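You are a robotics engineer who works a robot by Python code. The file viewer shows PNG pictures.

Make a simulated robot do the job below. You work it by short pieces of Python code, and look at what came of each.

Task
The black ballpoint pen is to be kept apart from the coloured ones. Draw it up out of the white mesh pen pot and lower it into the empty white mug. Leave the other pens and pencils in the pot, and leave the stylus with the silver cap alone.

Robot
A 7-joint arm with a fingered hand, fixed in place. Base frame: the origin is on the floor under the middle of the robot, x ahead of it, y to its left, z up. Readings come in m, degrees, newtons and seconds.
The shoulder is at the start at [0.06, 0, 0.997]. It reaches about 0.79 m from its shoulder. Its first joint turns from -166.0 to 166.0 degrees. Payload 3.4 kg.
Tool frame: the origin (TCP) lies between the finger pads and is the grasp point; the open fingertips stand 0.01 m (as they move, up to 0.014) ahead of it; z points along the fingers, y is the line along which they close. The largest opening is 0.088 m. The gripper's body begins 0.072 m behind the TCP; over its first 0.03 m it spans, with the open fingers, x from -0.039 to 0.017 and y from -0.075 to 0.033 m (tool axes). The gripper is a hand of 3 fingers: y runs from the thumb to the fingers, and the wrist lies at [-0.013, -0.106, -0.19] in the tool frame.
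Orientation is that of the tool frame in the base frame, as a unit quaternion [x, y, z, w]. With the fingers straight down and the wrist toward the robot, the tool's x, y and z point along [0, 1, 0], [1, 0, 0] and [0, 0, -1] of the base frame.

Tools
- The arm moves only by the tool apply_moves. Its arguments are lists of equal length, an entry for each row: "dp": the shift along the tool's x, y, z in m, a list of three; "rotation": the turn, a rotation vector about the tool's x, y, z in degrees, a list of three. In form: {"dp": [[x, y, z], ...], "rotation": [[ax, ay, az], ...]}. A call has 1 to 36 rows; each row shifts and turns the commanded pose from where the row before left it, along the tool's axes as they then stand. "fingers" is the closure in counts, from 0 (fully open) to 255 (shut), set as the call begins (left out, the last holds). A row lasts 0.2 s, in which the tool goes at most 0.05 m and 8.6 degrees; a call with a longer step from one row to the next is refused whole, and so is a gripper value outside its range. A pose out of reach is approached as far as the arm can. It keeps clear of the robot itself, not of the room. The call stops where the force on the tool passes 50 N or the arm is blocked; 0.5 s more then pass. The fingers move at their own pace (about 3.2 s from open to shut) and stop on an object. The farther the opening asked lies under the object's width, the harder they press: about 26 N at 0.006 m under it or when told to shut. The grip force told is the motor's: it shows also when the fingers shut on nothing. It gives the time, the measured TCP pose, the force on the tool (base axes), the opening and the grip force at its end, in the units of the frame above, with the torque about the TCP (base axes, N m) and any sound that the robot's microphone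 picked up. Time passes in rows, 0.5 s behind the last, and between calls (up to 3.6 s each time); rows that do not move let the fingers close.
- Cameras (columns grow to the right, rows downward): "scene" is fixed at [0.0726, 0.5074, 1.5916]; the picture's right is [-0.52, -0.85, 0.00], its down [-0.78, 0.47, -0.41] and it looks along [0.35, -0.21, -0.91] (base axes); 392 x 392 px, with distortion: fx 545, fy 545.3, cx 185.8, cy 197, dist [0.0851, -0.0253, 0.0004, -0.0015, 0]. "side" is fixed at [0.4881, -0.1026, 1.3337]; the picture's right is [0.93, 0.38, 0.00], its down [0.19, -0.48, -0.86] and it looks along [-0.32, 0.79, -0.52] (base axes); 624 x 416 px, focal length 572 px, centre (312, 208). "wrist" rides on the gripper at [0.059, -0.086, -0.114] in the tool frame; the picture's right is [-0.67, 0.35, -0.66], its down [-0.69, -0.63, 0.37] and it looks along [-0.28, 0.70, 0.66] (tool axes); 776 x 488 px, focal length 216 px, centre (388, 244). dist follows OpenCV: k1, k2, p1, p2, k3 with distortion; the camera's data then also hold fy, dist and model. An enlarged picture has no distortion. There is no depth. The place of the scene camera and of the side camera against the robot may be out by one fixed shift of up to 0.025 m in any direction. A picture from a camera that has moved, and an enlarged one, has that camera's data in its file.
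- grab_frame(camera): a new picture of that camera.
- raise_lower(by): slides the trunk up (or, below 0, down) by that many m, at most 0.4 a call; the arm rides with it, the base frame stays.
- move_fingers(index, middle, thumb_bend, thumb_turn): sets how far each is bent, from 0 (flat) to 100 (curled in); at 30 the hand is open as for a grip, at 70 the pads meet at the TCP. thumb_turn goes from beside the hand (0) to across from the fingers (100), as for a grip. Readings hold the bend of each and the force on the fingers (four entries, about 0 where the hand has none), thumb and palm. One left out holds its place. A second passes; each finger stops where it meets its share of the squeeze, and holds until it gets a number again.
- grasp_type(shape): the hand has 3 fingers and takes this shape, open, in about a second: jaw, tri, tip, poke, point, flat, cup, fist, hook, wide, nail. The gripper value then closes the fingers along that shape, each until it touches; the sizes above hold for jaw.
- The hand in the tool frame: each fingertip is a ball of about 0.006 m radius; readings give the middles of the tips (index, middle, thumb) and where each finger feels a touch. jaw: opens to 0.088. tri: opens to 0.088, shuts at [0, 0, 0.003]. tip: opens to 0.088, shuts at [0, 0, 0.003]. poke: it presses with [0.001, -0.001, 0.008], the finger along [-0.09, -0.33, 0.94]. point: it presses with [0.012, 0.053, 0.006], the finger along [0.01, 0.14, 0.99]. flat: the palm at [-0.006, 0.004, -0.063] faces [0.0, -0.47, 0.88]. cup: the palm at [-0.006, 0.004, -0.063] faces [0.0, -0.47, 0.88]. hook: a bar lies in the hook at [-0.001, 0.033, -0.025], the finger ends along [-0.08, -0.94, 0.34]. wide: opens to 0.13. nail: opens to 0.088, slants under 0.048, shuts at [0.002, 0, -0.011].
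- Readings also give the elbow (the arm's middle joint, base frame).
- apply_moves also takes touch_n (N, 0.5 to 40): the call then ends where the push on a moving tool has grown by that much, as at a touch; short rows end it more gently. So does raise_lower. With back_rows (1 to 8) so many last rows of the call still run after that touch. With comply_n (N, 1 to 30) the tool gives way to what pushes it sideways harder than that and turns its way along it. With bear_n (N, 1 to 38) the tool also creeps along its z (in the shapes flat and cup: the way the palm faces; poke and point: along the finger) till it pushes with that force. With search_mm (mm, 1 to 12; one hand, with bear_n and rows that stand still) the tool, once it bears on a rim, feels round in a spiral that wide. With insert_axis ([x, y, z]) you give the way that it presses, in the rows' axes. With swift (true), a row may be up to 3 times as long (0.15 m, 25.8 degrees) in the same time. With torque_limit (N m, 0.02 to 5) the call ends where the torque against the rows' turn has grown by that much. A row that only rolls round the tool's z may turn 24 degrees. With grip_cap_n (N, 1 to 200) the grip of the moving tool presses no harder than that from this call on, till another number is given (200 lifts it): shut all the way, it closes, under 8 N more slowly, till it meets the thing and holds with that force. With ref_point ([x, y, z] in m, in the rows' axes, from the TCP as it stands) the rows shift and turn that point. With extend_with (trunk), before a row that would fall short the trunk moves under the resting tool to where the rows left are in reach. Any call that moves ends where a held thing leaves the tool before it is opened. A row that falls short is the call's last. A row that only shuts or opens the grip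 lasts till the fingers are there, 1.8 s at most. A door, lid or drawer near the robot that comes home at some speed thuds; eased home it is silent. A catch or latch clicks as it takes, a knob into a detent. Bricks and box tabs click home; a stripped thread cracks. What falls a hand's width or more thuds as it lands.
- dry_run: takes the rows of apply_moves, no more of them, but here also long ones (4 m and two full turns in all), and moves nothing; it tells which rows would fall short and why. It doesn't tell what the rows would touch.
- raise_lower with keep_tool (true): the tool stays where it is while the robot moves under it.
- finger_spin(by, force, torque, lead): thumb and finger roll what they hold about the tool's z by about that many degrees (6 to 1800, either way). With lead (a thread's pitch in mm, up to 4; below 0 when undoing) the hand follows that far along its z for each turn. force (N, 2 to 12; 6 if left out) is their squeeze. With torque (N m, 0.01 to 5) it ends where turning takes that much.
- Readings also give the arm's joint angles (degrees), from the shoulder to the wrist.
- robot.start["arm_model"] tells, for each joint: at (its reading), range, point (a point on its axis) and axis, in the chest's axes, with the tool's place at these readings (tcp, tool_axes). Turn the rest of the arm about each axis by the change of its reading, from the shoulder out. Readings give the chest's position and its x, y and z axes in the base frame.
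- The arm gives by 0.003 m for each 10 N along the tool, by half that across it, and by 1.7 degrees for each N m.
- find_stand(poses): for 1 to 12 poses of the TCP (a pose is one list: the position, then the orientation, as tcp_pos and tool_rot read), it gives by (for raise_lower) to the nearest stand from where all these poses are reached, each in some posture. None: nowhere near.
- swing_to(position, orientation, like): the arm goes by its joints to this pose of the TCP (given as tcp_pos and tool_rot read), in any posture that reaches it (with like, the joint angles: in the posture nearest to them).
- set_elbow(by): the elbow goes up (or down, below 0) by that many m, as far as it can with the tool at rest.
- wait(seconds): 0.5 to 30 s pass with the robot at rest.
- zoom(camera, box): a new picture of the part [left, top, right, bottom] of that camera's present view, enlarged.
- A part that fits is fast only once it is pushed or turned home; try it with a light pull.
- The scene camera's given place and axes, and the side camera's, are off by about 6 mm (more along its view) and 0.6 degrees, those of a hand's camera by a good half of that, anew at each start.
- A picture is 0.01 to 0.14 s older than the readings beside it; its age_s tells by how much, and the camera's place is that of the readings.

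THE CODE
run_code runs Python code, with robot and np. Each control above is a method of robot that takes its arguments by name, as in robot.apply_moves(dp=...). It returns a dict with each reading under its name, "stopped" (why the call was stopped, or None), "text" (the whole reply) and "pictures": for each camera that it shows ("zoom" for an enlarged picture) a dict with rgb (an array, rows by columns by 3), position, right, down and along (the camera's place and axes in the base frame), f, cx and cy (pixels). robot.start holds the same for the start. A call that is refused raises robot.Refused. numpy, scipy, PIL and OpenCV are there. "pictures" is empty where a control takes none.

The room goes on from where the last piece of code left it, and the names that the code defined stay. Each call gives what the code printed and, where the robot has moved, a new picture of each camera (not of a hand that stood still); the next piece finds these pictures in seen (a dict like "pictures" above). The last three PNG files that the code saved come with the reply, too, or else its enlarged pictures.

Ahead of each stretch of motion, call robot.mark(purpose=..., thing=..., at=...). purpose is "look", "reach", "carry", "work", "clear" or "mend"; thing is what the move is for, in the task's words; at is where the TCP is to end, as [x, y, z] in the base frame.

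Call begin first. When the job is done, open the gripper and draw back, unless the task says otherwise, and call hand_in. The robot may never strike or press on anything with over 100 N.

Request:
begin()

```text
The code runs in /workdir/runs/start0.
clock: 0.0
tcp_pos: [0.1603, 0.3362, 1.0566]
tool_rot: [0.706, 0.708, -0.001, 0.0]
ft_force: [0.7, -0.2, 0.1]
ft_torque: [0.0, 0.01, 0.0]
opening: 0.0875
gripper_force: 0.1
shape: jaw
bend: [30.0, 30.0, 30.0, 97.0]
finger forces: [0.1, 0.0, 0.0, 0.0, 0.0, 0.1]
fingertips: [[0.0057, 0.0489, 0.0018], [-0.0087, 0.0505, 0.0026], [0.0003, -0.0496, 0.0004]]
joint angles: [-85.1, -5.3, 5.2, 103.9, -36.8, 83.3, 95.3]
elbow: [0.0562, 0.0093, 1.2594]
trunk travel left (down, up): [-0.47, 0.12]
chest position: [-0.0007, 0.0009, 0.9961]
chest axes: [[1.0, 0.0004, 0.0009], [-0.0004, 1.0, -0.001], [-0.0009, 0.001, 1.0]]
at 0 s; pictures: scene, wrist, side
```

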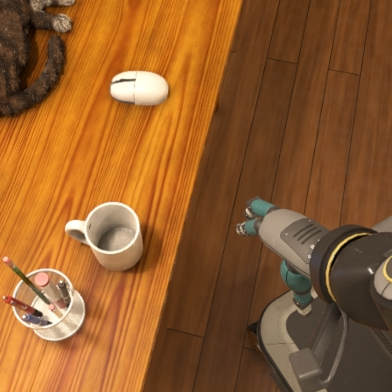

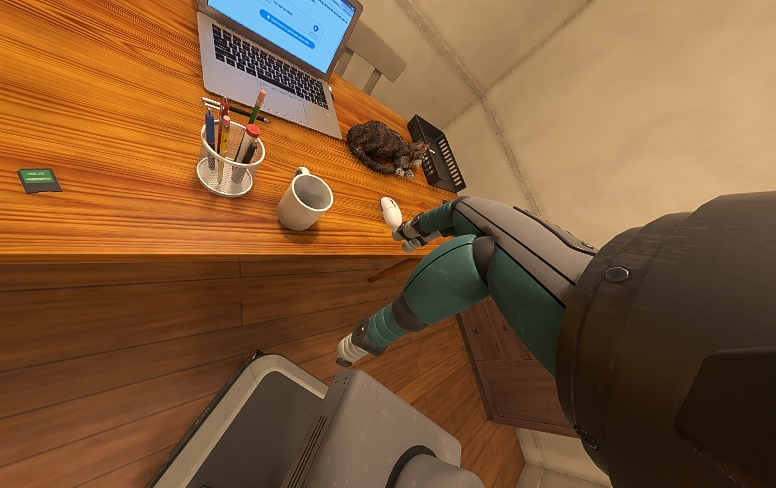

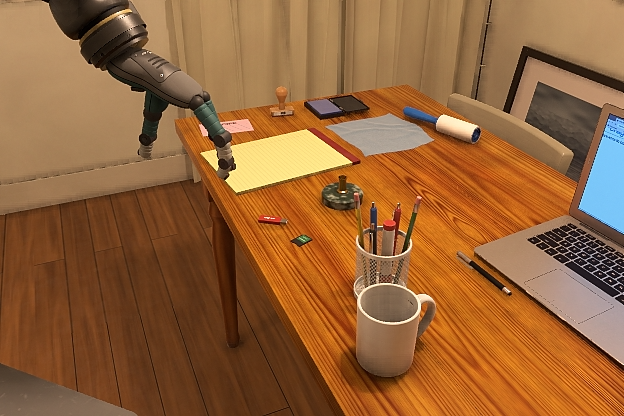

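```python
print(robot.start.keys())
for k,v in robot.start['pictures'].items():
    print(k,{a:b for a,b in v.items() if a!='rgb'})
print(robot.start['arm_model'])
z1=robot.zoom(camera='side',box=[335,180,445,310])
z2=robot.zoom(camera='scene',box=[0,250,100,350])
z3=robot.zoom(camera='wrist',box=[175,80,295,200])
for z in (z1,z2,z3):
    print({a:(b if a!='rgb' else b.shape) for a,b in z['pictures']['zoom'].items()})
```

```text
dict_keys(['stopped', 'text', 'clock', 'tcp_pos', 'tool_rot', 'ft_force', 'ft_torque', 'opening', 'gripper_force', 'shape', 'bend', 'finger forces', 'fingertips', 'joint angles', 'elbow', 'trunk travel left (down, up)', 'chest position', 'chest axes', 'pictures', 'arm_model'])
scene {'position': array([0.0726, 0.5074, 1.5916]), 'right': array([-0.5193, -0.8546,  0.    ]), 'down': array([-0.7791,  0.4735, -0.4109]), 'along': array([ 0.3512, -0.2134, -0.9117]), 'f': 545.0, 'cx': 185.8, 'cy': 197.0, 'fy': 545.3, 'dist': array([ 0.0851, -0.0253,  0.0004, -0.0015,  0.    ]), 'model': 'radial', 'age_s': 0.07}
wrist {'position': array([0.0749, 0.395 , 1.169 ]), 'right': array([ 0.3482, -0.6687,  0.6569]), 'down': array([-0.6288, -0.6863, -0.3654]), 'along': array([ 0.6952, -0.2859, -0.6595]), 'f': 216.2, 'cx': 388.0, 'cy': 244.0, 'age_s': 0.089}
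side {'position': array([ 0.4881, -0.1026,  1.3337]), 'right': array([0.9267, 0.3759, 0.    ]), 'down': array([ 0.1946, -0.4798, -0.8555]), 'along': array([-0.3216,  0.7928, -0.5178]), 'f': 571.5, 'cx': 312.0, 'cy': 208.0, 'age_s': 0.072}
{'at': [-85.08, -5.34, 5.24, 103.89, -36.8, 83.28, 95.34], 'range': [[-164.0, 164.0], [-84.0, 118.0], [-147.0, 147.0], [2.0, 147.0], [-164.0, 164.0], [-115.0, 115.0], [-172.0, 172.0]], 'point': [[0.0607, -0.0008, -0.1532], [0.0609, -0.001, 0.0003], [0.0603, -0.0083, 0.0781], [0.0588, 0.0088, 0.2627], [0.0582, 0.1121, 0.2819], [0.0573, 0.321, 0.2506], [0.0994, 0.3211, 0.1946]], 'axis': [[-0.0009, 0.001, -1.0], [-0.9963, 0.0858, 0.001], [-0.0071, -0.0936, 0.9956], [-1.0, -0.0051, -0.0076], [-0.0039, 0.989, -0.1482], [-0.7957, -0.0928, -0.5985], [0.6011, 0.001, -0.7992]], 'slides': [False, False, False, False, False, False, False], 'tcp': [0.1631, 0.3339, 0.0607], 'tool_axes': [[-0.0004, 1.0, 0.0009], [1.0, 0.0004, -0.0009], [-0.0009, 0.0009, -1.0]]}
{'position': array([ 0.4881, -0.1026,  1.3337]), 'right': array([0.9267, 0.3759, 0.    ]), 'down': array([ 0.1946, -0.4798, -0.8555]), 'along': array([-0.3216,  0.7928, -0.5178]), 'f': 1828.7, 'cx': 62.4, 'cy': 89.6, 'age_s': 0.072, 'rgb': (416, 624, 3)}
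{'position': array([0.0726, 0.5074, 1.5916]), 'right': array([-0.5193, -0.8546,  0.    ]), 'down': array([-0.7791,  0.4735, -0.4109]), 'along': array([ 0.3512, -0.2134, -0.9117]), 'f': 2154.2, 'cx': 726.8, 'cy': -206.9, 'age_s': 0.07, 'rgb': (392, 392, 3)}
{'position': array([0.0749, 0.395 , 1.169 ]), 'right': array([ 0.3482, -0.6687,  0.6569]), 'down': array([-0.6288, -0.6863, -0.3654]), 'along': array([ 0.6952, -0.2859, -0.6595]), 'f': 879.3, 'cx': 1010.2, 'cy': 666.9, 'age_s': 0.089, 'rgb': (488, 776, 3)}
at 0 s; pictures: 002_zoom.png, 003_zoom.png, 004_zoom.png
```

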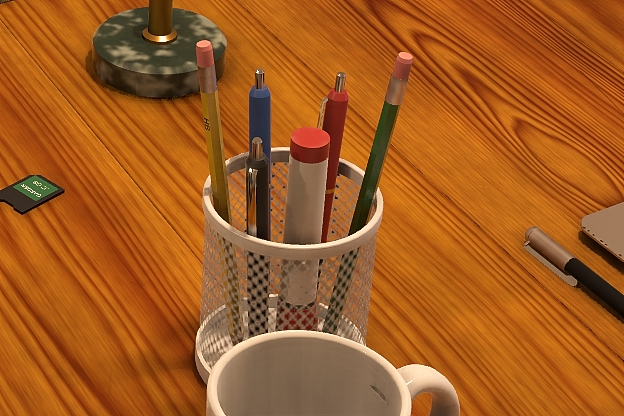

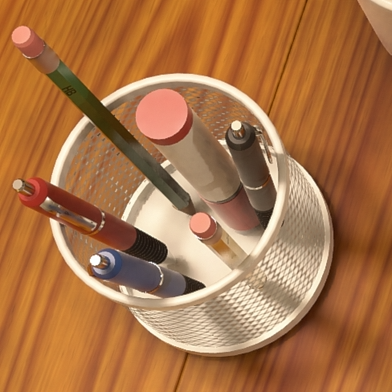

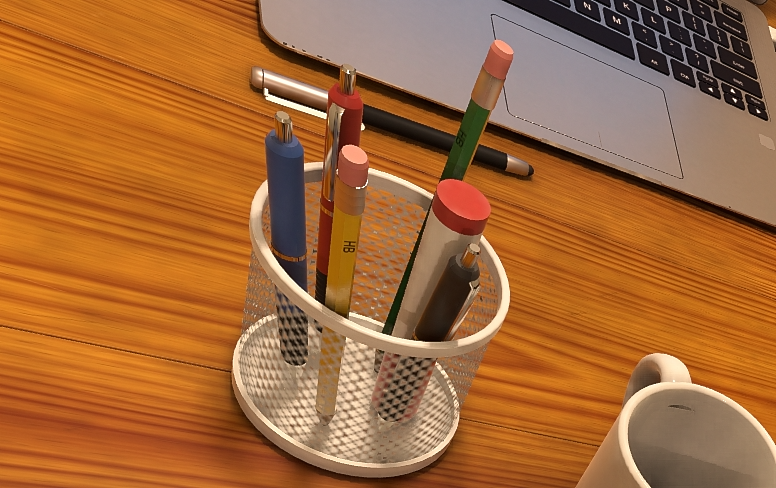

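```python
Z={'side':z1['pictures']['zoom'],'scene':z2['pictures']['zoom'],'wrist':z3['pictures']['zoom']}
def ray(c,u,v):
    d=np.array(c['right'])*(u-c['cx'])/c['f']+np.array(c['down'])*(v-c['cy'])/c.get('fy',c['f'])+np.array(c['along'])
    return np.array(c['position'],float),d/np.linalg.norm(d)
def tri(rs):
    A=np.zeros((3,3));b=np.zeros(3)
    for p,d in rs:
        M=np.eye(3)-np.outer(d,d);A+=M;b+=M@p
    x=np.linalg.solve(A,b)
    return x,[np.round((x-p)-d*((x-p)@d),4) for p,d in rs]
def proj(c,X):
    q=np.array(X)-c['position']
    z=q@c['along']
    return np.array([c['cx']+c['f']*(q@c['right'])/z,c['cy']+c.get('fy',c['f'])*(q@c['down'])/z]).T
pts={'black':[(257,139),(237,127),(473,247)],
'blue':[(260,70),(96,261),(283,115)],
'red':[(341,73),(19,185),(348,67)],
'marker':[(310,137),(163,114),(463,199)],
'yellow':[(204,43),(201,223),(354,154)],
'green':[(405,55),(22,36),(502,47)]}
for k,p in pts.items():
    rs=[ray(Z[c],*uv) for c,uv in zip(('side','scene','wrist'),p)]
    print(k,*tri(rs))
    print('   ',[np.round(tri([rs[i],rs[j]])[0],4) for i,j in((0,1),(0,2),(1,2))])
a=robot.zoom(camera='side',box=[345,205,415,275])
b=robot.zoom(camera='scene',box=[28,265,93,330])
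c=robot.zoom(camera='wrist',box=[200,105,280,185])
ZZ={'side':a['pictures']['zoom'],'scene':b['pictures']['zoom'],'wrist':c['pictures']['zoom']}
```

```text
black [0.31657945 0.54086356 0.90269737] [array([ 0.0001, -0.0029, -0.0045]), array([-0.0018, -0.0048, -0.0009]), array([0.0017, 0.0078, 0.0054])]
    [array([0.3167, 0.5452, 0.9067]), array([0.3146, 0.5351, 0.9057]), array([0.3298, 0.545 , 0.8777])]
blue [0.30102994 0.59874259 0.90159884] [array([ 0.0007, -0.0028, -0.005 ]), array([-0.0015, -0.0048, -0.0012]), array([0.0008, 0.0076, 0.0061])]
    [array([0.3007, 0.6027, 0.9063]), array([0.2992, 0.5916, 0.9052]), array([0.3131, 0.6055, 0.8772])]
red [0.33638339 0.60995396 0.9016235 ] [array([ 0.0008, -0.0028, -0.005 ]), array([-0.0016, -0.0046, -0.0013]), array([0.0007, 0.0075, 0.0064])]
    [array([0.3359, 0.6137, 0.9065]), array([0.3342, 0.603 , 0.9049]), array([0.3495, 0.6167, 0.8784])]
marker [0.33537564 0.56036907 0.89649279] [array([ 0.0003, -0.0029, -0.0046]), array([-0.0019, -0.0047, -0.0011]), array([0.0016, 0.0076, 0.0058])]
    [array([0.3354, 0.5645, 0.9008]), array([0.3332, 0.5545, 0.8994]), array([0.3491, 0.5652, 0.8719])]
yellow [0.28467143 0.56210343 0.9316457 ] [array([ 0.0005, -0.0029, -0.0051]), array([-0.0018, -0.0048, -0.001 ]), array([0.0013, 0.0076, 0.0061])]
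    [array([0.2845, 0.5662, 0.9364]), array([0.2828, 0.5557, 0.9348]), array([0.2964, 0.5675, 0.9078])]
green [0.36885714 0.58513923 0.93127387] [array([ 0.0008, -0.0029, -0.0053]), array([-0.0018, -0.0045, -0.0014]), array([0.0009, 0.0074, 0.0066])]
    [array([0.3684, 0.589 , 0.9364]), array([0.3664, 0.579 , 0.9338]), array([0.3829, 0.5904, 0.9101])]
at 0 s; pictures: 005_zoom.png, 006_zoom.png, 007_zoom.png
```

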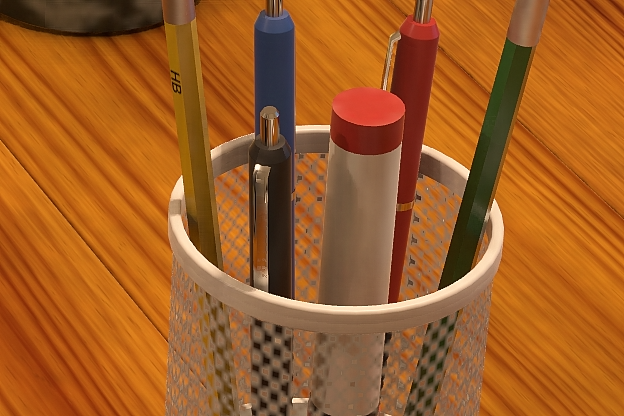

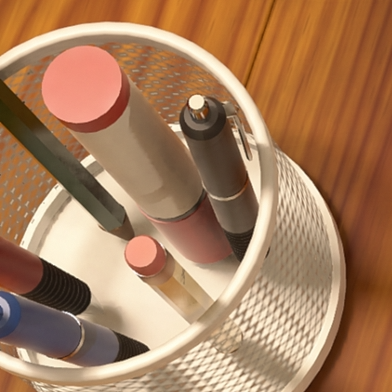

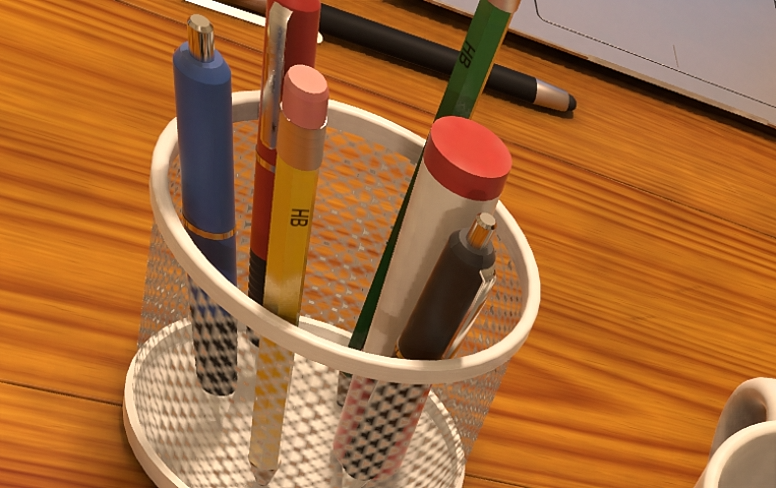

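```python
from scipy.spatial.transform import Rotation as R
from PIL import Image, ImageDraw
S=robot.start
R0=R.from_quat(S['tool_rot']);p0=np.array(S['tcp_pos'])
tips=p0+R0.apply(np.array(S['fingertips']))
print(tips)
def draw(c,P,name,rad=None,cols=None):
    im=Image.fromarray(c['rgb']).convert('RGB');d=ImageDraw.Draw(im)
    for i,X in enumerate(P):
        u,v=proj(c,X)
        r=2 if rad is None else rad*c['f']/((X-c['position'])@c['along'])
        d.ellipse([u-r,v-r,u+r,v+r],outline=(0,255,0) if cols is None else cols[i])
    im.save(name)
F={}
F['side']=robot.zoom(camera='side',box=[125,100,255,190])['pictures']['zoom']
F['scene']=robot.zoom(camera='scene',box=[215,190,345,320])['pictures']['zoom']
F['wrist']=robot.zoom(camera='wrist',box=[310,205,480,375])['pictures']['zoom']
for k in F:
    draw(F[k],tips,f'f_{k}.png',0.006); print(k,proj(F[k],tips))
```

```text
[[0.20918108 0.3420357  1.05472269]
 [0.21082069 0.32763917 1.05394076]
 [0.11069883 0.33635917 1.05626983]]
side [[464.65297514 368.85559492]
 [438.52745083 402.50425239]
 [ 79.90294126 297.91640666]]
scene [[114.98554286 124.69882972]
 [146.22426261 101.67239908]
 [300.01238711 356.74468456]]
wrist [[391.88254881  90.63510778]
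 [422.84575429 121.18126916]
 [248.19643958 427.26135945]]
at 0 s; pictures: f_side.png, f_scene.png, f_wrist.png
```

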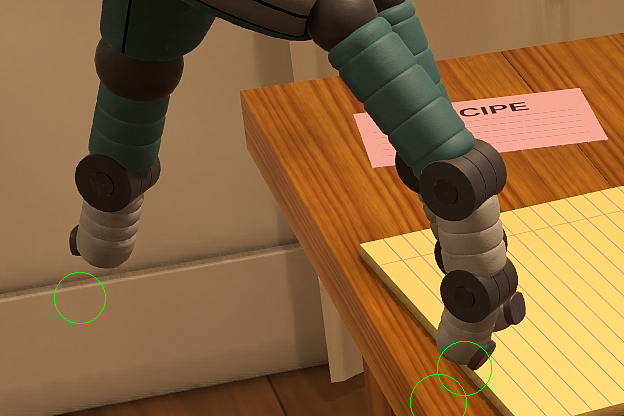

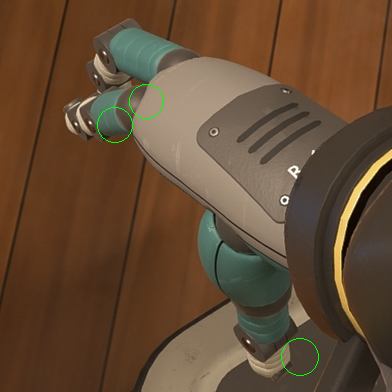

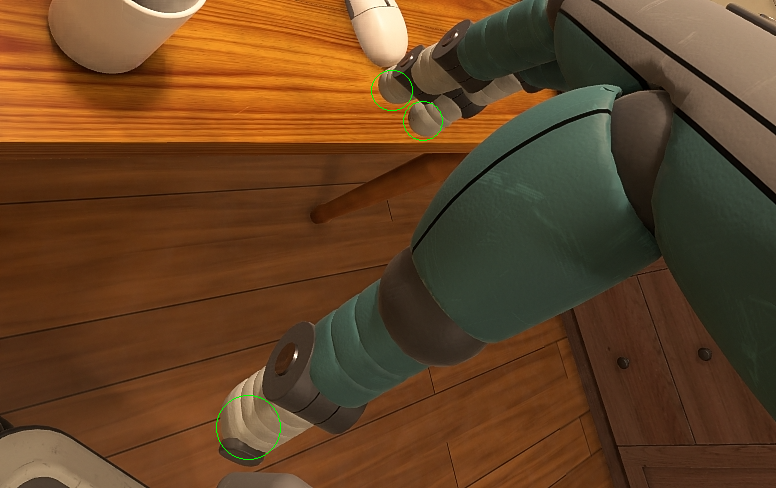

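```python
M={}
M['side']=robot.zoom(camera='side',box=[335,240,530,385])['pictures']['zoom']
M['scene']=robot.zoom(camera='scene',box=[60,190,150,280])['pictures']['zoom']
M['wrist']=robot.zoom(camera='wrist',box=[260,155,345,240])['pictures']['zoom']
```

```text
at 0 s; pictures: 011_zoom.png, 012_zoom.png, 013_zoom.png
```

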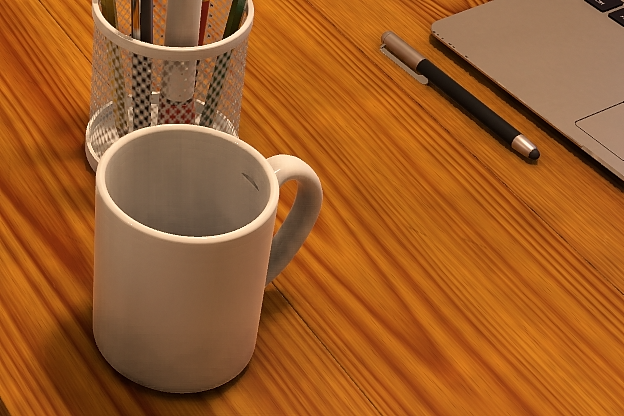

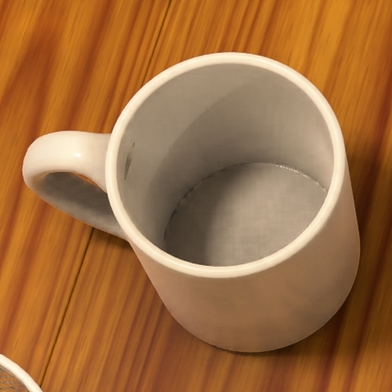

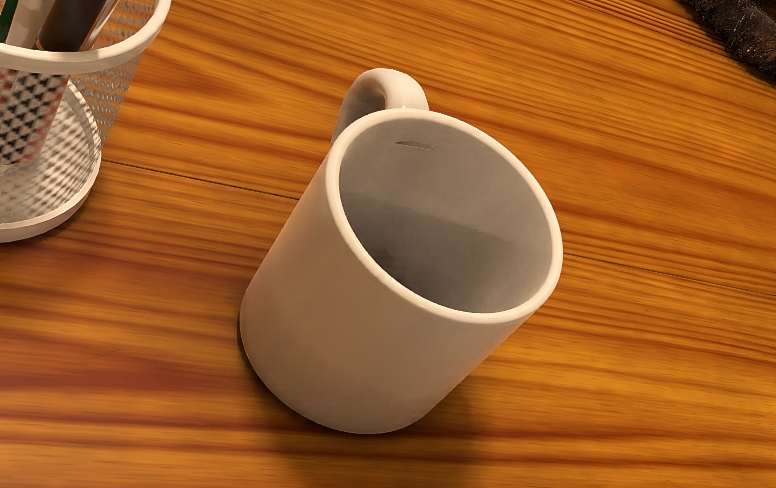

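```python
from scipy.optimize import least_squares
obs=[] # (camname, pic, pointname, uv, sigma_m)
for k,p in pts.items():
    for cn,uv in zip(('side','scene','wrist'),p): obs.append((cn,Z[cn],k,uv,0.0006))
for cn,uv in zip(('side','scene','wrist'),[(270,109),(197,102),(486,218)]): obs.append((cn,ZZ[cn],'black',uv,0.0004))
for cn,uv in zip(('side','scene','wrist'),[(368,106),(83,84),(472,147)]): obs.append((cn,ZZ[cn],'marker',uv,0.0003))
for cn,uv in zip(('side','scene','wrist'),[(250,181),(130,158),(415,145)]): obs.append((cn,M[cn],'mugmark',uv,0.0006))
obs+=[('side',M['side'],'sty1',(534,154),0.0006),('wrist',Z['wrist'],'sty1',(529,171),0.0006),('side',M['side'],'sty0',(387,39),0.001),('wrist',Z['wrist'],'sty0',(255,77),0.001)]
known={'i0':tips[0],'m0':tips[1],'t0':tips[2]}
obs+=[('side',F['side'],'t0',(104,243),0.001),('side',F['side'],'m0',(463,341),0.001),('side',F['side'],'i0',(492,306),0.002),
('scene',F['scene'],'t0',(270,364),0.002),
('wrist',F['wrist'],'i0',(397,87),0.001),('wrist',F['wrist'],'m0',(426,120),0.001),('wrist',F['wrist'],'t0',(250,428),0.001)]
circ=[('side',M['side'],'mug',[(100,178),(187,127),(274,190),(190,240),(130,222),(245,148),(130,138),(250,226)]),
('scene',M['scene'],'mug',[(226,58),(112,170),(220,272),(340,165),(150,88),(305,88),(140,240),(305,237)]),
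('wrist',M['wrist'],'mug',[(333,178),(405,114),(556,250),(485,318),(380,278),(500,158)]),
('side',ZZ['side'],'pot',[(176,215),(310,131),(497,235),(340,312),(230,288),(450,294),(230,148)]),
('scene',Z['scene'],'pot',[(55,195),(175,79),(283,180),(160,304),(90,115),(245,270),(90,278)]),
('wrist',ZZ['wrist'],'pot',[(158,175),(240,97),(534,290),(420,365),(250,305),(350,115)])]
def corr(cn,c,P):
    t,w=P[cn][:3],P[cn][3:]
    B=np.array([c['right'],c['down'],c['along']]).T
    B2=B@R.from_rotvec(w).as_matrix()
    pos=c['position']+(B@t if cn=='wrist' else t)
    d=dict(c);d.update(position=pos,right=B2[:,0],down=B2[:,1],along=B2[:,2]);return d
def solve(verbose=True):
    names=sorted({o[2] for o in obs if o[2] not in known})
    x0=[np.zeros(18)]
    for n in names: x0.append(tri([ray(o[1],*o[3]) for o in obs if o[2]==n])[0])
    x0.append([0.32,0.44,0.85,0.04,0.32,0.57,0.85,0.04]);x0=np.concatenate(x0)
    def un(x):
        P={'side':x[:6],'scene':x[6:12],'wrist':x[12:18]}
        X={n:x[18+3*i:21+3*i] for i,n in enumerate(names)};X.update(known)
        return P,X,{'mug':x[-8:-4],'pot':x[-4:]}
    def res(x):
        P,X,C=un(x);r=[]
        for cn in P:
            r+=list(P[cn][:3]/(0.002 if cn=='wrist' else 0.015))+list(P[cn][3:]/np.radians(0.25 if cn=='wrist' else 0.5))
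        for cn,c,n,uv,s in obs:
            c=corr(cn,c,P);z=(X[n]-c['position'])@c['along']
            r+=list((proj(c,X[n])-uv)*z/c['f']/s)
        for cn,c,n,uvs in circ:
            c=corr(cn,c,P)
            for uv in uvs:
                p,d=ray(c,*uv);q=p+d*(C[n][2]-p[2])/d[2]
                r.append((np.linalg.norm(q[:2]-C[n][:2])-C[n][3])/0.001)
        return np.array(r)
    s=least_squares(res,x0,x_scale=0.01)
    P,X,C=un(s.x)
    cov=np.linalg.inv(s.jac.T@s.jac);sd=np.sqrt(np.diag(cov))
    if verbose:
        print('cost',s.cost,len(s.fun))
        for k in P: print(k,P[k][:3].round(4),np.degrees(P[k][3:]).round(2))
        for i,n in enumerate(names): print(n,X[n].round(4),sd[18+3*i:21+3*i].round(4))
        print({k:v.round(4) for k,v in C.items()})
    return P,X,C
P,X,C=solve()
```

```text
cost 10.189364166466833 136
side [-0.003  -0.0072 -0.0113] [-0.09 -0.03  0.15]
scene [-0.0002 -0.0131 -0.0123] [-0.2   0.04  0.02]
wrist [-0.0008  0.0006  0.0003] [ 0.02 -0.   -0.06]
black [0.3141 0.533  0.8966] [0.0022 0.002  0.0024]
blue [0.2982 0.5902 0.8959] [0.0022 0.0026 0.0027]
green [0.3655 0.5766 0.9255] [0.0027 0.0024 0.0024]
marker [0.3327 0.5523 0.8905] [0.0024 0.0022 0.0026]
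mugmark [0.3895 0.4648 0.833 ] [0.0028 0.0017 0.0031]
red [0.3332 0.6013 0.896 ] [0.0026 0.0027 0.0027]
sty0 [0.4191 0.711  0.7548] [0.0041 0.0047 0.0052]
sty1 [0.5096 0.632  0.7562] [0.0047 0.0037 0.0048]
yellow [0.282  0.5539 0.9258] [0.002  0.0022 0.0022]
{'mug': array([0.3661, 0.439 , 0.8457, 0.0374]), 'pot': array([0.3239, 0.5651, 0.8478, 0.0392])}
at 0 s; pictures: none, as the robot has not moved
```

```python
lines={'black':[('side',ZZ['side'],[(271,200),(272,290),(273,400)]),('scene',ZZ['scene'],[(214,150),(229,192),(243,235)]),('wrist',ZZ['wrist'],[(448,295),(423,345),(366,462)])],
'marker':[('side',ZZ['side'],[(361,200),(354,295),(346,400)]),('scene',ZZ['scene'],[(130,143),(170,192)]),('wrist',ZZ['wrist'],[(452,205)])],
'yellow':[('side',ZZ['side'],[(181,25),(205,240),(226,400)]),('scene',ZZ['scene'],[(180,292),(198,312)]),('wrist',ZZ['wrist'],[(297,200),(283,310),(263,470)])],
'green':[('side',ZZ['side'],[(520,45),(458,275),(428,390)]),('scene',ZZ['scene'],[(20,120),(115,222)]),('wrist',ZZ['wrist'],[(490,10),(455,110)])]}
def axes(P,X):
    A={}
    for n,L in lines.items():
        N=[]
        for cn,c,uvs in L:
            c=corr(cn,c,P)
            for uv in uvs:
                p,d=ray(c,*uv);N.append(np.cross(d,X[n]-p))
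        u,s,vt=np.linalg.svd(np.array(N));a=vt[-1];a*=-np.sign(a[2]);A[n]=a
        print(n,a.round(3),s.round(4),'tilt',np.degrees(np.arccos(-a[2])).round(1),'at z=.755',(X[n]+a*(0.755-X[n][2])/a[2]).round(4))
    return A
A=axes(P,X)
c=corr('side',ZZ['side'],P)
for n,w in(('black',44),('marker',73),('yellow',32)): print(n,'dia',w*((X[n]-c['position'])@c['along'])/c['f'])
# where along the pen: barrel top, clip top, clip bottom
def along_line(c,uv,x,a):
    p,d=ray(c,*uv);s=np.linalg.lstsq(np.array([a,-d]).T,p-x,rcond=None)[0];return s[0]
for uv in[(270,142),(270,152)]:print(along_line(c,uv,X['black'],A['black']))
cw=corr('wrist',ZZ['wrist'],P)
for uv in[(476,240),(470,252),(490,270),(448,355)]:print(along_line(cw,uv,X['black'],A['black']))
h=robot.zoom(camera='side',box=[40,0,280,190])['pictures']['zoom']
H0=h
```

```text
black [ 0.04   0.087 -0.995] [0.0848 0.0793 0.0005] tilt 5.5 at z=.755 [0.3198 0.5453 0.755 ]
marker [ 0.002  0.013 -1.   ] [0.0851 0.0363 0.0003] tilt 0.8 at z=.755 [0.3329 0.554  0.755 ]
yellow [ 0.135  0.032 -0.99 ] [0.139  0.0849 0.0006] tilt 8.0 at z=.755 [0.3053 0.5594 0.755 ]
green [-0.126 -0.033 -0.991] [0.1363 0.0943 0.0006] tilt 7.5 at z=.755 [0.3438 0.5709 0.755 ]
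black dia 0.010170465009814073
marker dia 0.017142646205126195
yellow dia 0.007507796435179371
0.009536089906488443
0.012466250368545395
0.008566565714186737
0.013491628958250398
0.015473620081917041
0.05412604096988233
at 0 s; pictures: 014_zoom.png
```

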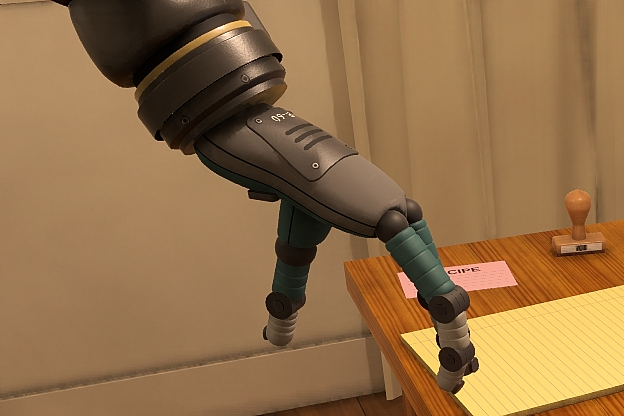

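```python
def toolR(yaw,tilt):
    a=np.radians(yaw);y=np.array([np.cos(a),np.sin(a),0]);x0=np.array([-np.sin(a),np.cos(a),0])
    t=np.radians(tilt);z=np.sin(t)*x0+np.array([0,0,-np.cos(t)]);x=np.cross(y,z)
    return R.from_matrix(np.array([x,y,z]).T)
def rows(p,Rc,poses):
    dp=[];ro=[]
    for q,Rq in poses:
        dp.append(Rc.inv().apply(q-p).tolist());ro.append((Rc.inv()*Rq).as_rotvec(degrees=True).tolist());p,Rc=q,Rq
    return dict(dp=dp,rotation=ro)
def ease(n): 
    t=np.arange(1,n+1)/n;return t*t*(3-2*t)
def line(p,Rc,q,Rq,n):
    w=(Rc.inv()*Rq).as_rotvec()
    return [(p+(q-p)*s,Rc*R.from_rotvec(w*s)) for s in ease(n)]
def pose(r): return np.array(r['tcp_pos']),R.from_quat(r['tool_rot'])
Rg=toolR(-20,25)
gp=X['black']+A['black']*0.024
pg=gp-Rg.apply([0,0,0.003])
ph=pg-Rg.apply([0,0,0.06])
print(pg,ph,Rg.as_quat())
print(robot.dry_run(**rows(p0,R0,line(p0,R0,ph,Rg,14)+[(pg,Rg),(pg+[0,-.01,0.125],Rg),(np.array([0.366,0.435,1.0]),Rg),(np.array([0.366,0.41,0.872]),Rg)]))['text'])
for n in('marker','yellow','green','black'):
    print(n,[Rg.inv().apply(X[n]+A[n]*s-pg).round(4) for s in(0,0.02,0.05)])
```

```text
[0.31466844 0.53385914 0.87547101] [0.30599581 0.51003126 0.92984948] [ 0.79973487  0.55998038  0.17729695 -0.12414466]
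every row is in reach
fingertips at the last pose, as now bent (base frame): [[0.416, 0.396, 0.873], [0.413, 0.385, 0.867], [0.321, 0.426, 0.872]]
marker [array([ 0.0276,  0.0106, -0.0037]), array([0.0194, 0.0106, 0.0146]), array([0.007 , 0.0105, 0.0419])]
yellow [array([ 0.0283, -0.0376, -0.0424]), array([ 0.0213, -0.0352, -0.0238]), array([ 0.0108, -0.0318,  0.0041])]
green [array([ 0.0733,  0.0331, -0.021 ]), array([ 0.0636,  0.031 , -0.0037]), array([0.049 , 0.0278, 0.0223])]
black [array([ 0.008 , -0.0002, -0.0196]), array([ 0.0013, -0.    , -0.0008]), array([-0.0087,  0.0002,  0.0275])]
at 0 s; pictures: scene, wrist, side
```

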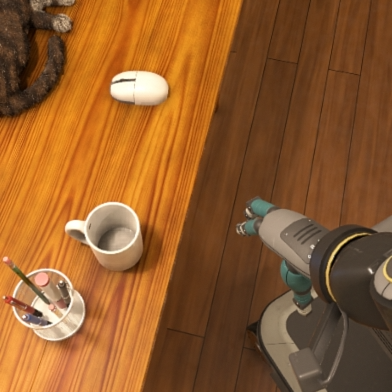

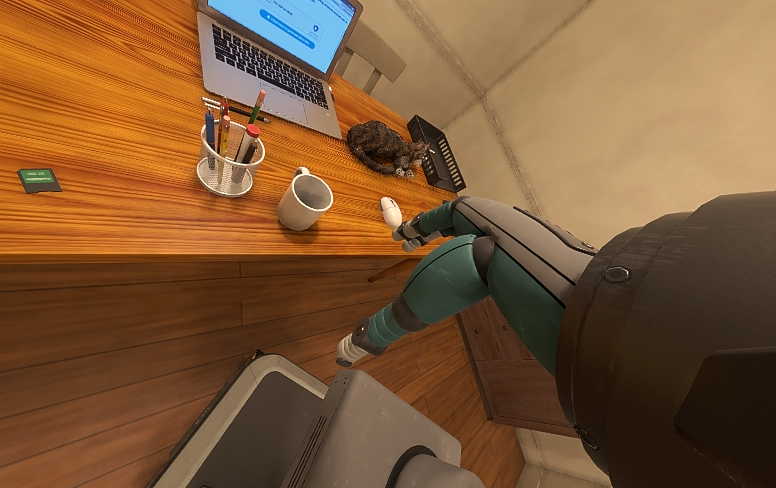

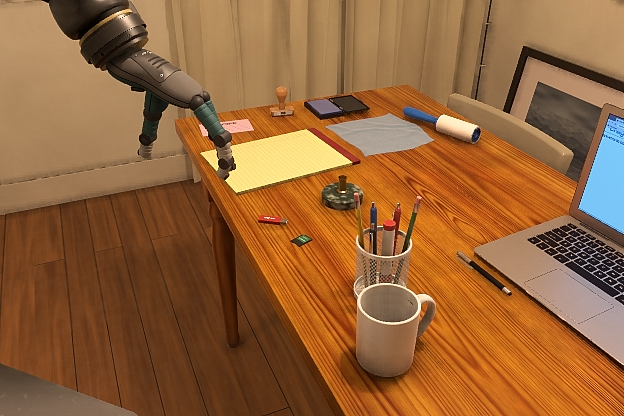

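```python
robot.mark(purpose='reach',thing='black ballpoint pen',at=pg.round(4).tolist())
r=robot.grasp_type(shape='tip')
print(r['text'])
p,Rc=pose(r)
r=robot.apply_moves(**rows(p,Rc,line(p,Rc,ph,Rg,13)),fingers=180)
print(r['text'])
cmd=(ph,Rg)
```

```text
clock: 0.9
tcp_pos: [0.1606, 0.3358, 1.0564]
tool_rot: [0.706, 0.708, -0.001, 0.001]
ft_force: [0.2, -0.6, -0.6]
ft_torque: [-0.01, -0.02, -0.02]
opening: 0.088
gripper_force: 0.0
shape: tip
bend: [31.0, 90.0, 33.0, 97.0]
finger forces: [0.0, 0.0, 0.0, 0.1, 0.0, 0.0]
fingertips: [[0.0004, 0.0488, 0.0024], [-0.0067, -0.0032, -0.035], [0.0003, -0.0496, 0.0004]]
joint angles: [-85.1, -5.4, 5.3, 104.0, -36.8, 83.3, 95.3]
elbow: [0.0562, 0.0093, 1.2594]
trunk travel left (down, up): [-0.47, 0.12]
chest position: [-0.0007, 0.0009, 0.9961]
chest axes: [[1.0, 0.0, 0.0009], [0.0, 1.0, -0.001], [-0.0009, 0.001, 1.0]]
clock: 4.8
tcp_pos: [0.3078, 0.5094, 0.9307]
tool_rot: [0.8, 0.559, 0.179, -0.123]
ft_force: [0.4, 0.3, 0.2]
ft_torque: [0.01, 0.0, 0.03]
opening: 0.024
gripper_force: 0.0
shape: tip
bend: [58.0, 93.0, 58.0, 100.0]
finger forces: [0.1, 0.1, 0.0, 0.1, 0.0, 0.0]
fingertips: [[-0.0001, 0.0176, 0.0037], [-0.0072, -0.0034, -0.0397], [0.0, -0.0202, 0.0025]]
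joint angles: [-77.6, 34.4, -2.7, 79.5, -47.5, 56.2, 128.4]
elbow: [0.098, 0.1731, 1.1953]
joints allow a turn about the tool's z of: [50.0, -50.0]
trunk travel left (down, up): [-0.47, 0.12]
chest position: [-0.0004, 0.0013, 0.9961]
chest axes: [[1.0, 0.0, 0.0007], [0.0, 1.0, -0.0014], [-0.0007, 0.0014, 1.0]]
at 5 s; pictures: scene, wrist, side
```

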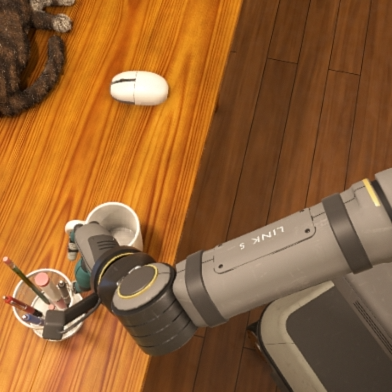

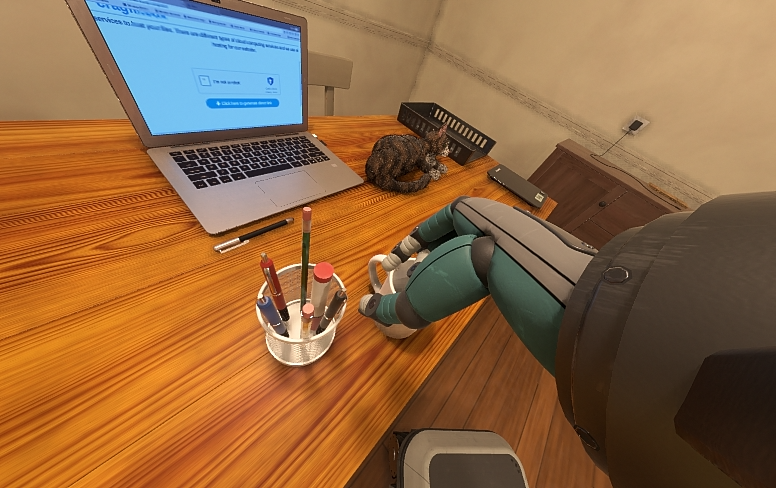

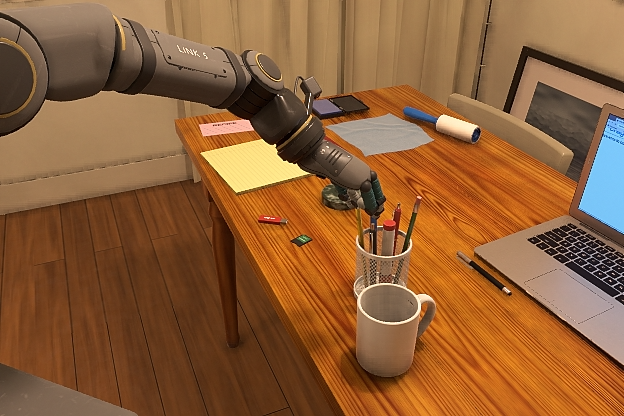

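```python
r1=r
p1,R1=pose(r1);tips1=p1+R1.apply(np.array(r1['fingertips']))
G={}
zz=robot.zoom(camera='wrist',box=[245,200,425,370]);print(zz['text'])
G['wrist']=zz['pictures']['zoom']
G['side']=robot.zoom(camera='side',box=[325,160,425,245])['pictures']['zoom']
G['scene']=robot.zoom(camera='scene',box=[25,230,110,315])['pictures']['zoom']
nm=['black','blue','red','marker','yellow','green']
for k in G:
    c=corr(k,G[k],P)
    print(k,proj(c,np.array([X[n] for n in nm])).round(1).tolist(),proj(c,tips1).round(1).tolist())
    im=Image.fromarray(c['rgb']).convert('RGB');im=im.resize((im.width*2,im.height*2),Image.LANCZOS);d=ImageDraw.Draw(im)
    for Xp,rad in [(t,0.006) for t in tips1]+[(X[n],0.0005) for n in nm]:
        u,v=proj(c,Xp)*2;rr=2*rad*c['f']/((Xp-c['position'])@c['along']);d.ellipse([u-rr,v-rr,u+rr,v+rr],outline=(0,255,0))
    im.save(f'g_{k}.png')
```

```text
2.87 times; it has an f, cx and cy of its own
wrist [[405.7, 264.2], [161.9, 283.8], [172.1, 161.9], [348.9, 207.7], [300.7, 320.6], [299.0, 31.7]] [[535.3, 193.0], [662.2, 225.9], [478.9, 310.0]]
side [[301.6, 310.2], [305.9, 205.0], [429.8, 209.4], [382.7, 307.4], [220.0, 164.3], [527.2, 182.7]] [[315.5, 274.6], [199.4, 164.5], [203.4, 222.9]]
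scene [[165.0, 239.1], [0.0, 396.7], [-90.6, 308.2], [78.1, 224.7], [123.4, 353.3], [-87.4, 133.9]] [[218.6, 122.3], [298.7, 138.3], [235.4, 255.9]]
at 5 s; pictures: g_wrist.png, g_side.png, g_scene.png
```

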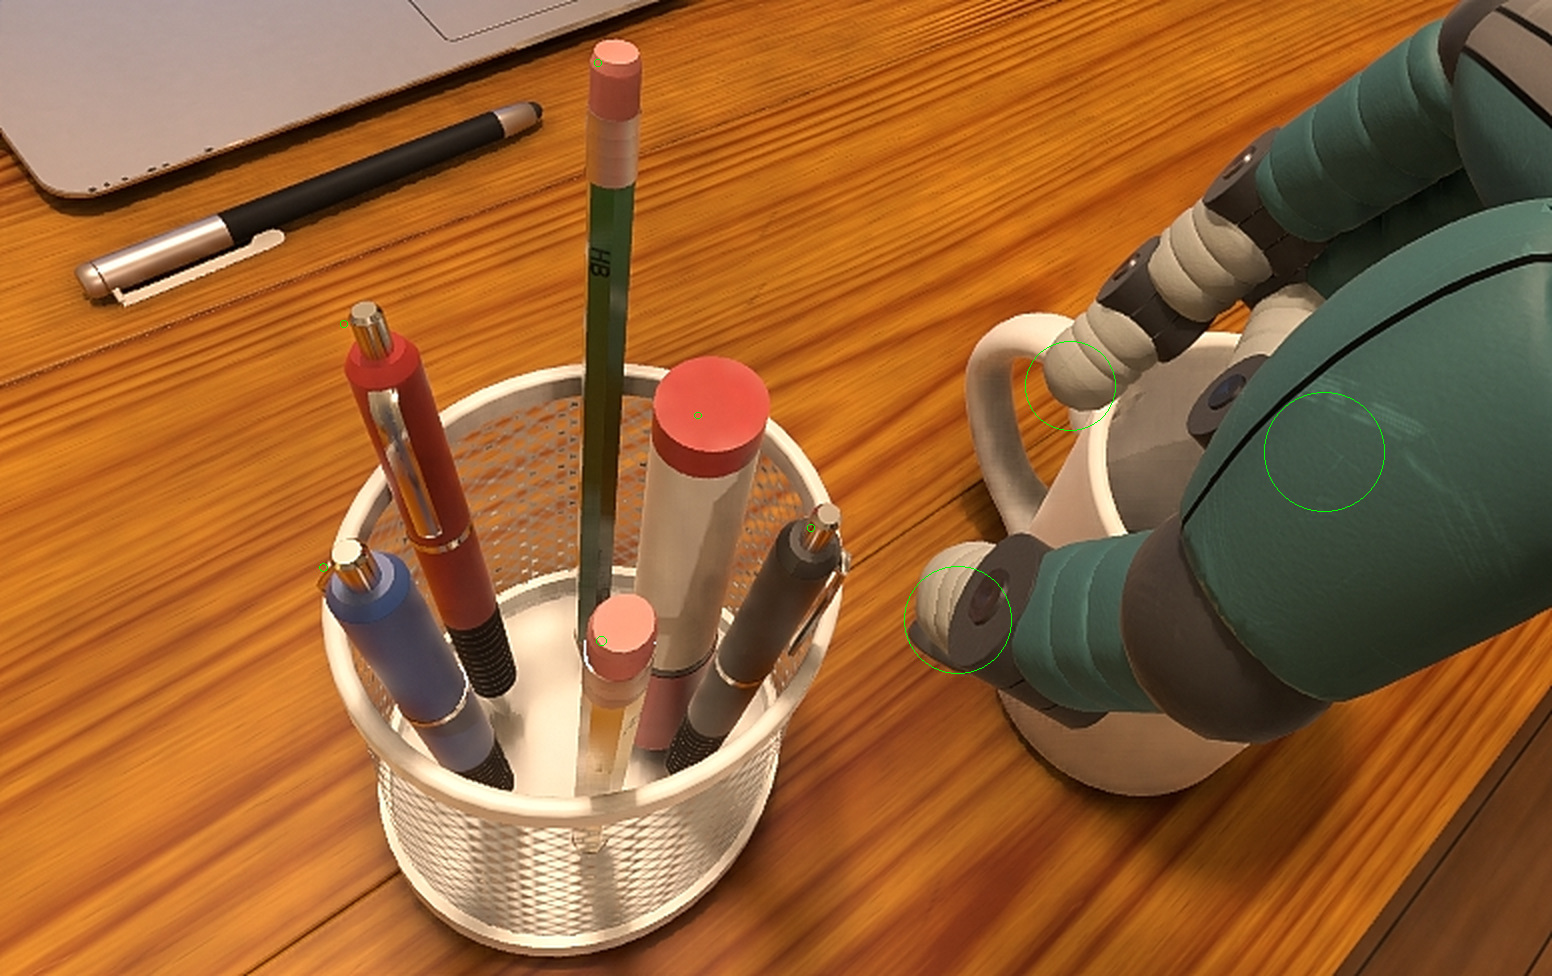

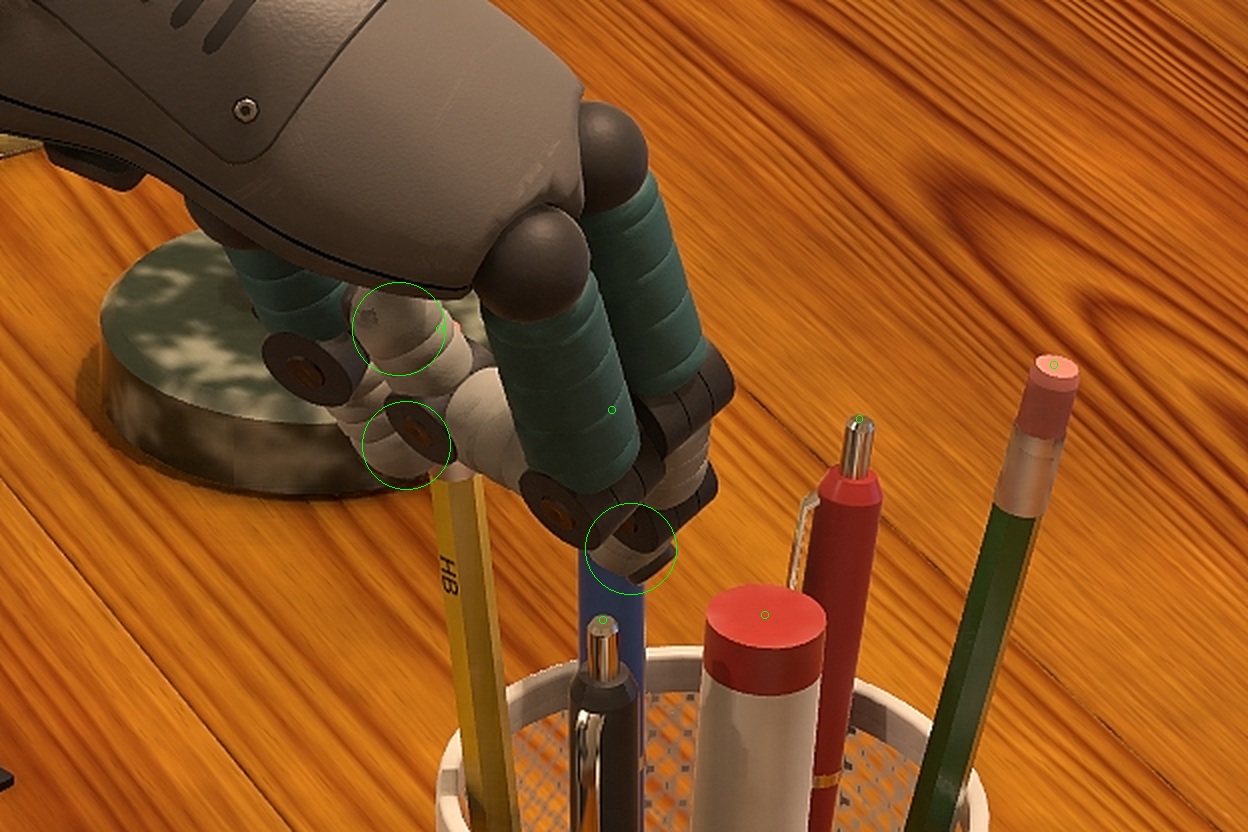

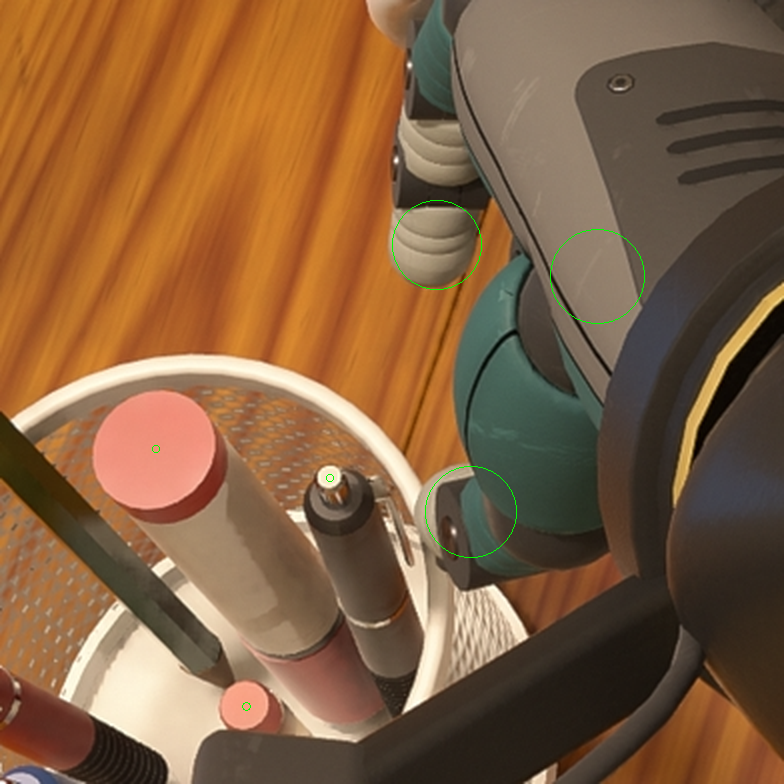

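```python
for n,uv in {'black':(826,515),'blue':(348,551),'red':(365,311),'marker':(712,403),'yellow':(624,624),'green':(616,53),'sty0':(92,278),'sty1':(535,112)}.items():
    obs.append(('wrist',G['wrist'],n,np.array(uv)/2,0.0005 if n[:3]!='sty' else 0.001))
known.update(i1=tips1[0],m1=tips1[1],t1=tips1[2])
obs+=[('wrist',G['wrist'],'i1',np.array((1087,369))/2,0.001),('wrist',G['wrist'],'t1',np.array((969,594))/2,0.002),
('scene',G['scene'],'i1',np.array((433,245))/2,0.0007),('scene',G['scene'],'t1',np.array((459,509))/2,0.001),
('side',G['side'],'i1',np.array((630,536))/2,0.001),('side',G['side'],'t1',np.array((398,437))/2,0.001)]
P,X,C=solve();A=axes(P,X)
for n in('marker','yellow','black'):
    print(n,[R1.inv().apply(X[n]+A[n]*s-p1).round(4) for s in(0,0.024,0.05)])
print(G['wrist']['position'],r1['pictures']['wrist']['position'] if r1['pictures'] else None, seen['wrist']['position'])
print(R1.inv().apply(G['wrist']['position']-p1),R0.inv().apply(Z['wrist']['position']-p0))
```

```text
cost 25.520934218735402 164
side [-0.0048 -0.0098 -0.0112] [-0.09  0.21  0.32]
scene [-0.0018 -0.0121 -0.0135] [-0.01  0.15  0.44]
wrist [-0.0021  0.0012 -0.0005] [-0.19  0.31  0.29]
black [0.3153 0.5318 0.8962] [0.0005 0.0005 0.0008]
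blue [0.2997 0.5891 0.8956] [0.0006 0.0006 0.0011]
green [0.3669 0.575  0.9254] [0.0007 0.0006 0.0009]
marker [0.334  0.5509 0.8901] [0.0005 0.0005 0.0008]
mugmark [0.3904 0.4629 0.8326] [0.0008 0.0006 0.0011]
red [0.3349 0.5999 0.8958] [0.0007 0.0007 0.001 ]
sty0 [0.4217 0.7079 0.7559] [0.0013 0.0014 0.0021]
sty1 [0.5114 0.6287 0.7567] [0.0012 0.0009 0.0017]
yellow [0.2831 0.5531 0.9253] [0.0005 0.0005 0.0009]
{'mug': array([0.3667, 0.4373, 0.8452, 0.0375]), 'pot': array([0.3252, 0.5638, 0.8474, 0.0392])}
black [ 0.041  0.085 -0.996] [0.0847 0.0796 0.0006] tilt 5.4 at z=.755 [0.3211 0.5438 0.755 ]
marker [ 0.002  0.012 -1.   ] [0.0851 0.0364 0.0003] tilt 0.7 at z=.755 [0.3343 0.5526 0.755 ]
yellow [ 0.136  0.029 -0.99 ] [0.139  0.0853 0.0005] tilt 8.0 at z=.755 [0.3066 0.5581 0.755 ]
green [-0.126 -0.032 -0.992] [0.1364 0.0948 0.0006] tilt 7.5 at z=.755 [0.3453 0.5694 0.755 ]
marker [array([0.0262, 0.0101, 0.0572]), array([0.0163, 0.01  , 0.0791]), array([0.0056, 0.0098, 0.1027])]
yellow [array([ 0.0272, -0.0382,  0.0185]), array([ 0.0187, -0.0354,  0.0408]), array([ 0.0096, -0.0325,  0.0649])]
black [array([ 0.0067, -0.0008,  0.0413]), array([-0.0014, -0.0007,  0.0639]), array([-0.0101, -0.0005,  0.0883])]
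[0.2286 0.5433 1.0589] None [0.2286 0.5433 1.0589]
[ 0.05859356 -0.08560418 -0.11443692] [ 0.05888262 -0.0853925  -0.11236244]
at 5 s; pictures: none, as the robot has not moved
```

```python
gp=X['black']+A['black']*0.024
pg=gp-R1.apply([0,-0.0007,0.003])
robot.mark(purpose='reach',thing='black ballpoint pen',at=pg.round(4).tolist())
r=robot.apply_moves(**rows(p1,R1,line(p1,R1,pg,R1,8)))
print(pg,r['text'])
def look(boxes):
    return {k:robot.zoom(camera=k,box=b)['pictures']['zoom'] for k,b in boxes.items()}
K=look({'wrist':[290,200,450,350],'side':[325,185,425,270],'scene':[20,250,110,340]})
```

```text
[0.31645747 0.53240724 0.87500284] clock: 6.8
tcp_pos: [0.3166, 0.5317, 0.8761]
tool_rot: [0.8, 0.559, 0.179, -0.123]
ft_force: [0.5, -0.6, 0.4]
ft_torque: [-0.02, 0.02, 0.01]
opening: 0.024
gripper_force: 0.2
shape: tip
bend: [58.0, 93.0, 58.0, 100.0]
finger forces: [0.0, 0.0, 0.0, 0.1, 0.1, 0.0]
fingertips: [[-0.0001, 0.0176, 0.0037], [-0.0072, -0.0034, -0.0397], [0.0, -0.0202, 0.0025]]
joint angles: [-77.7, 44.4, -3.7, 73.8, -48.6, 52.9, 131.8]
elbow: [0.1095, 0.2031, 1.1593]
joints allow a turn about the tool's z of: [40.0, -50.0]
trunk travel left (down, up): [-0.47, 0.12]
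chest position: [-0.0004, 0.0014, 0.9961]
chest axes: [[1.0, 0.0, 0.0006], [0.0, 1.0, -0.0015], [-0.0006, 0.0015, 1.0]]
at 7 s; pictures: scene, wrist, side, 024_zoom.png, 025_zoom.png, 026_zoom.png
```

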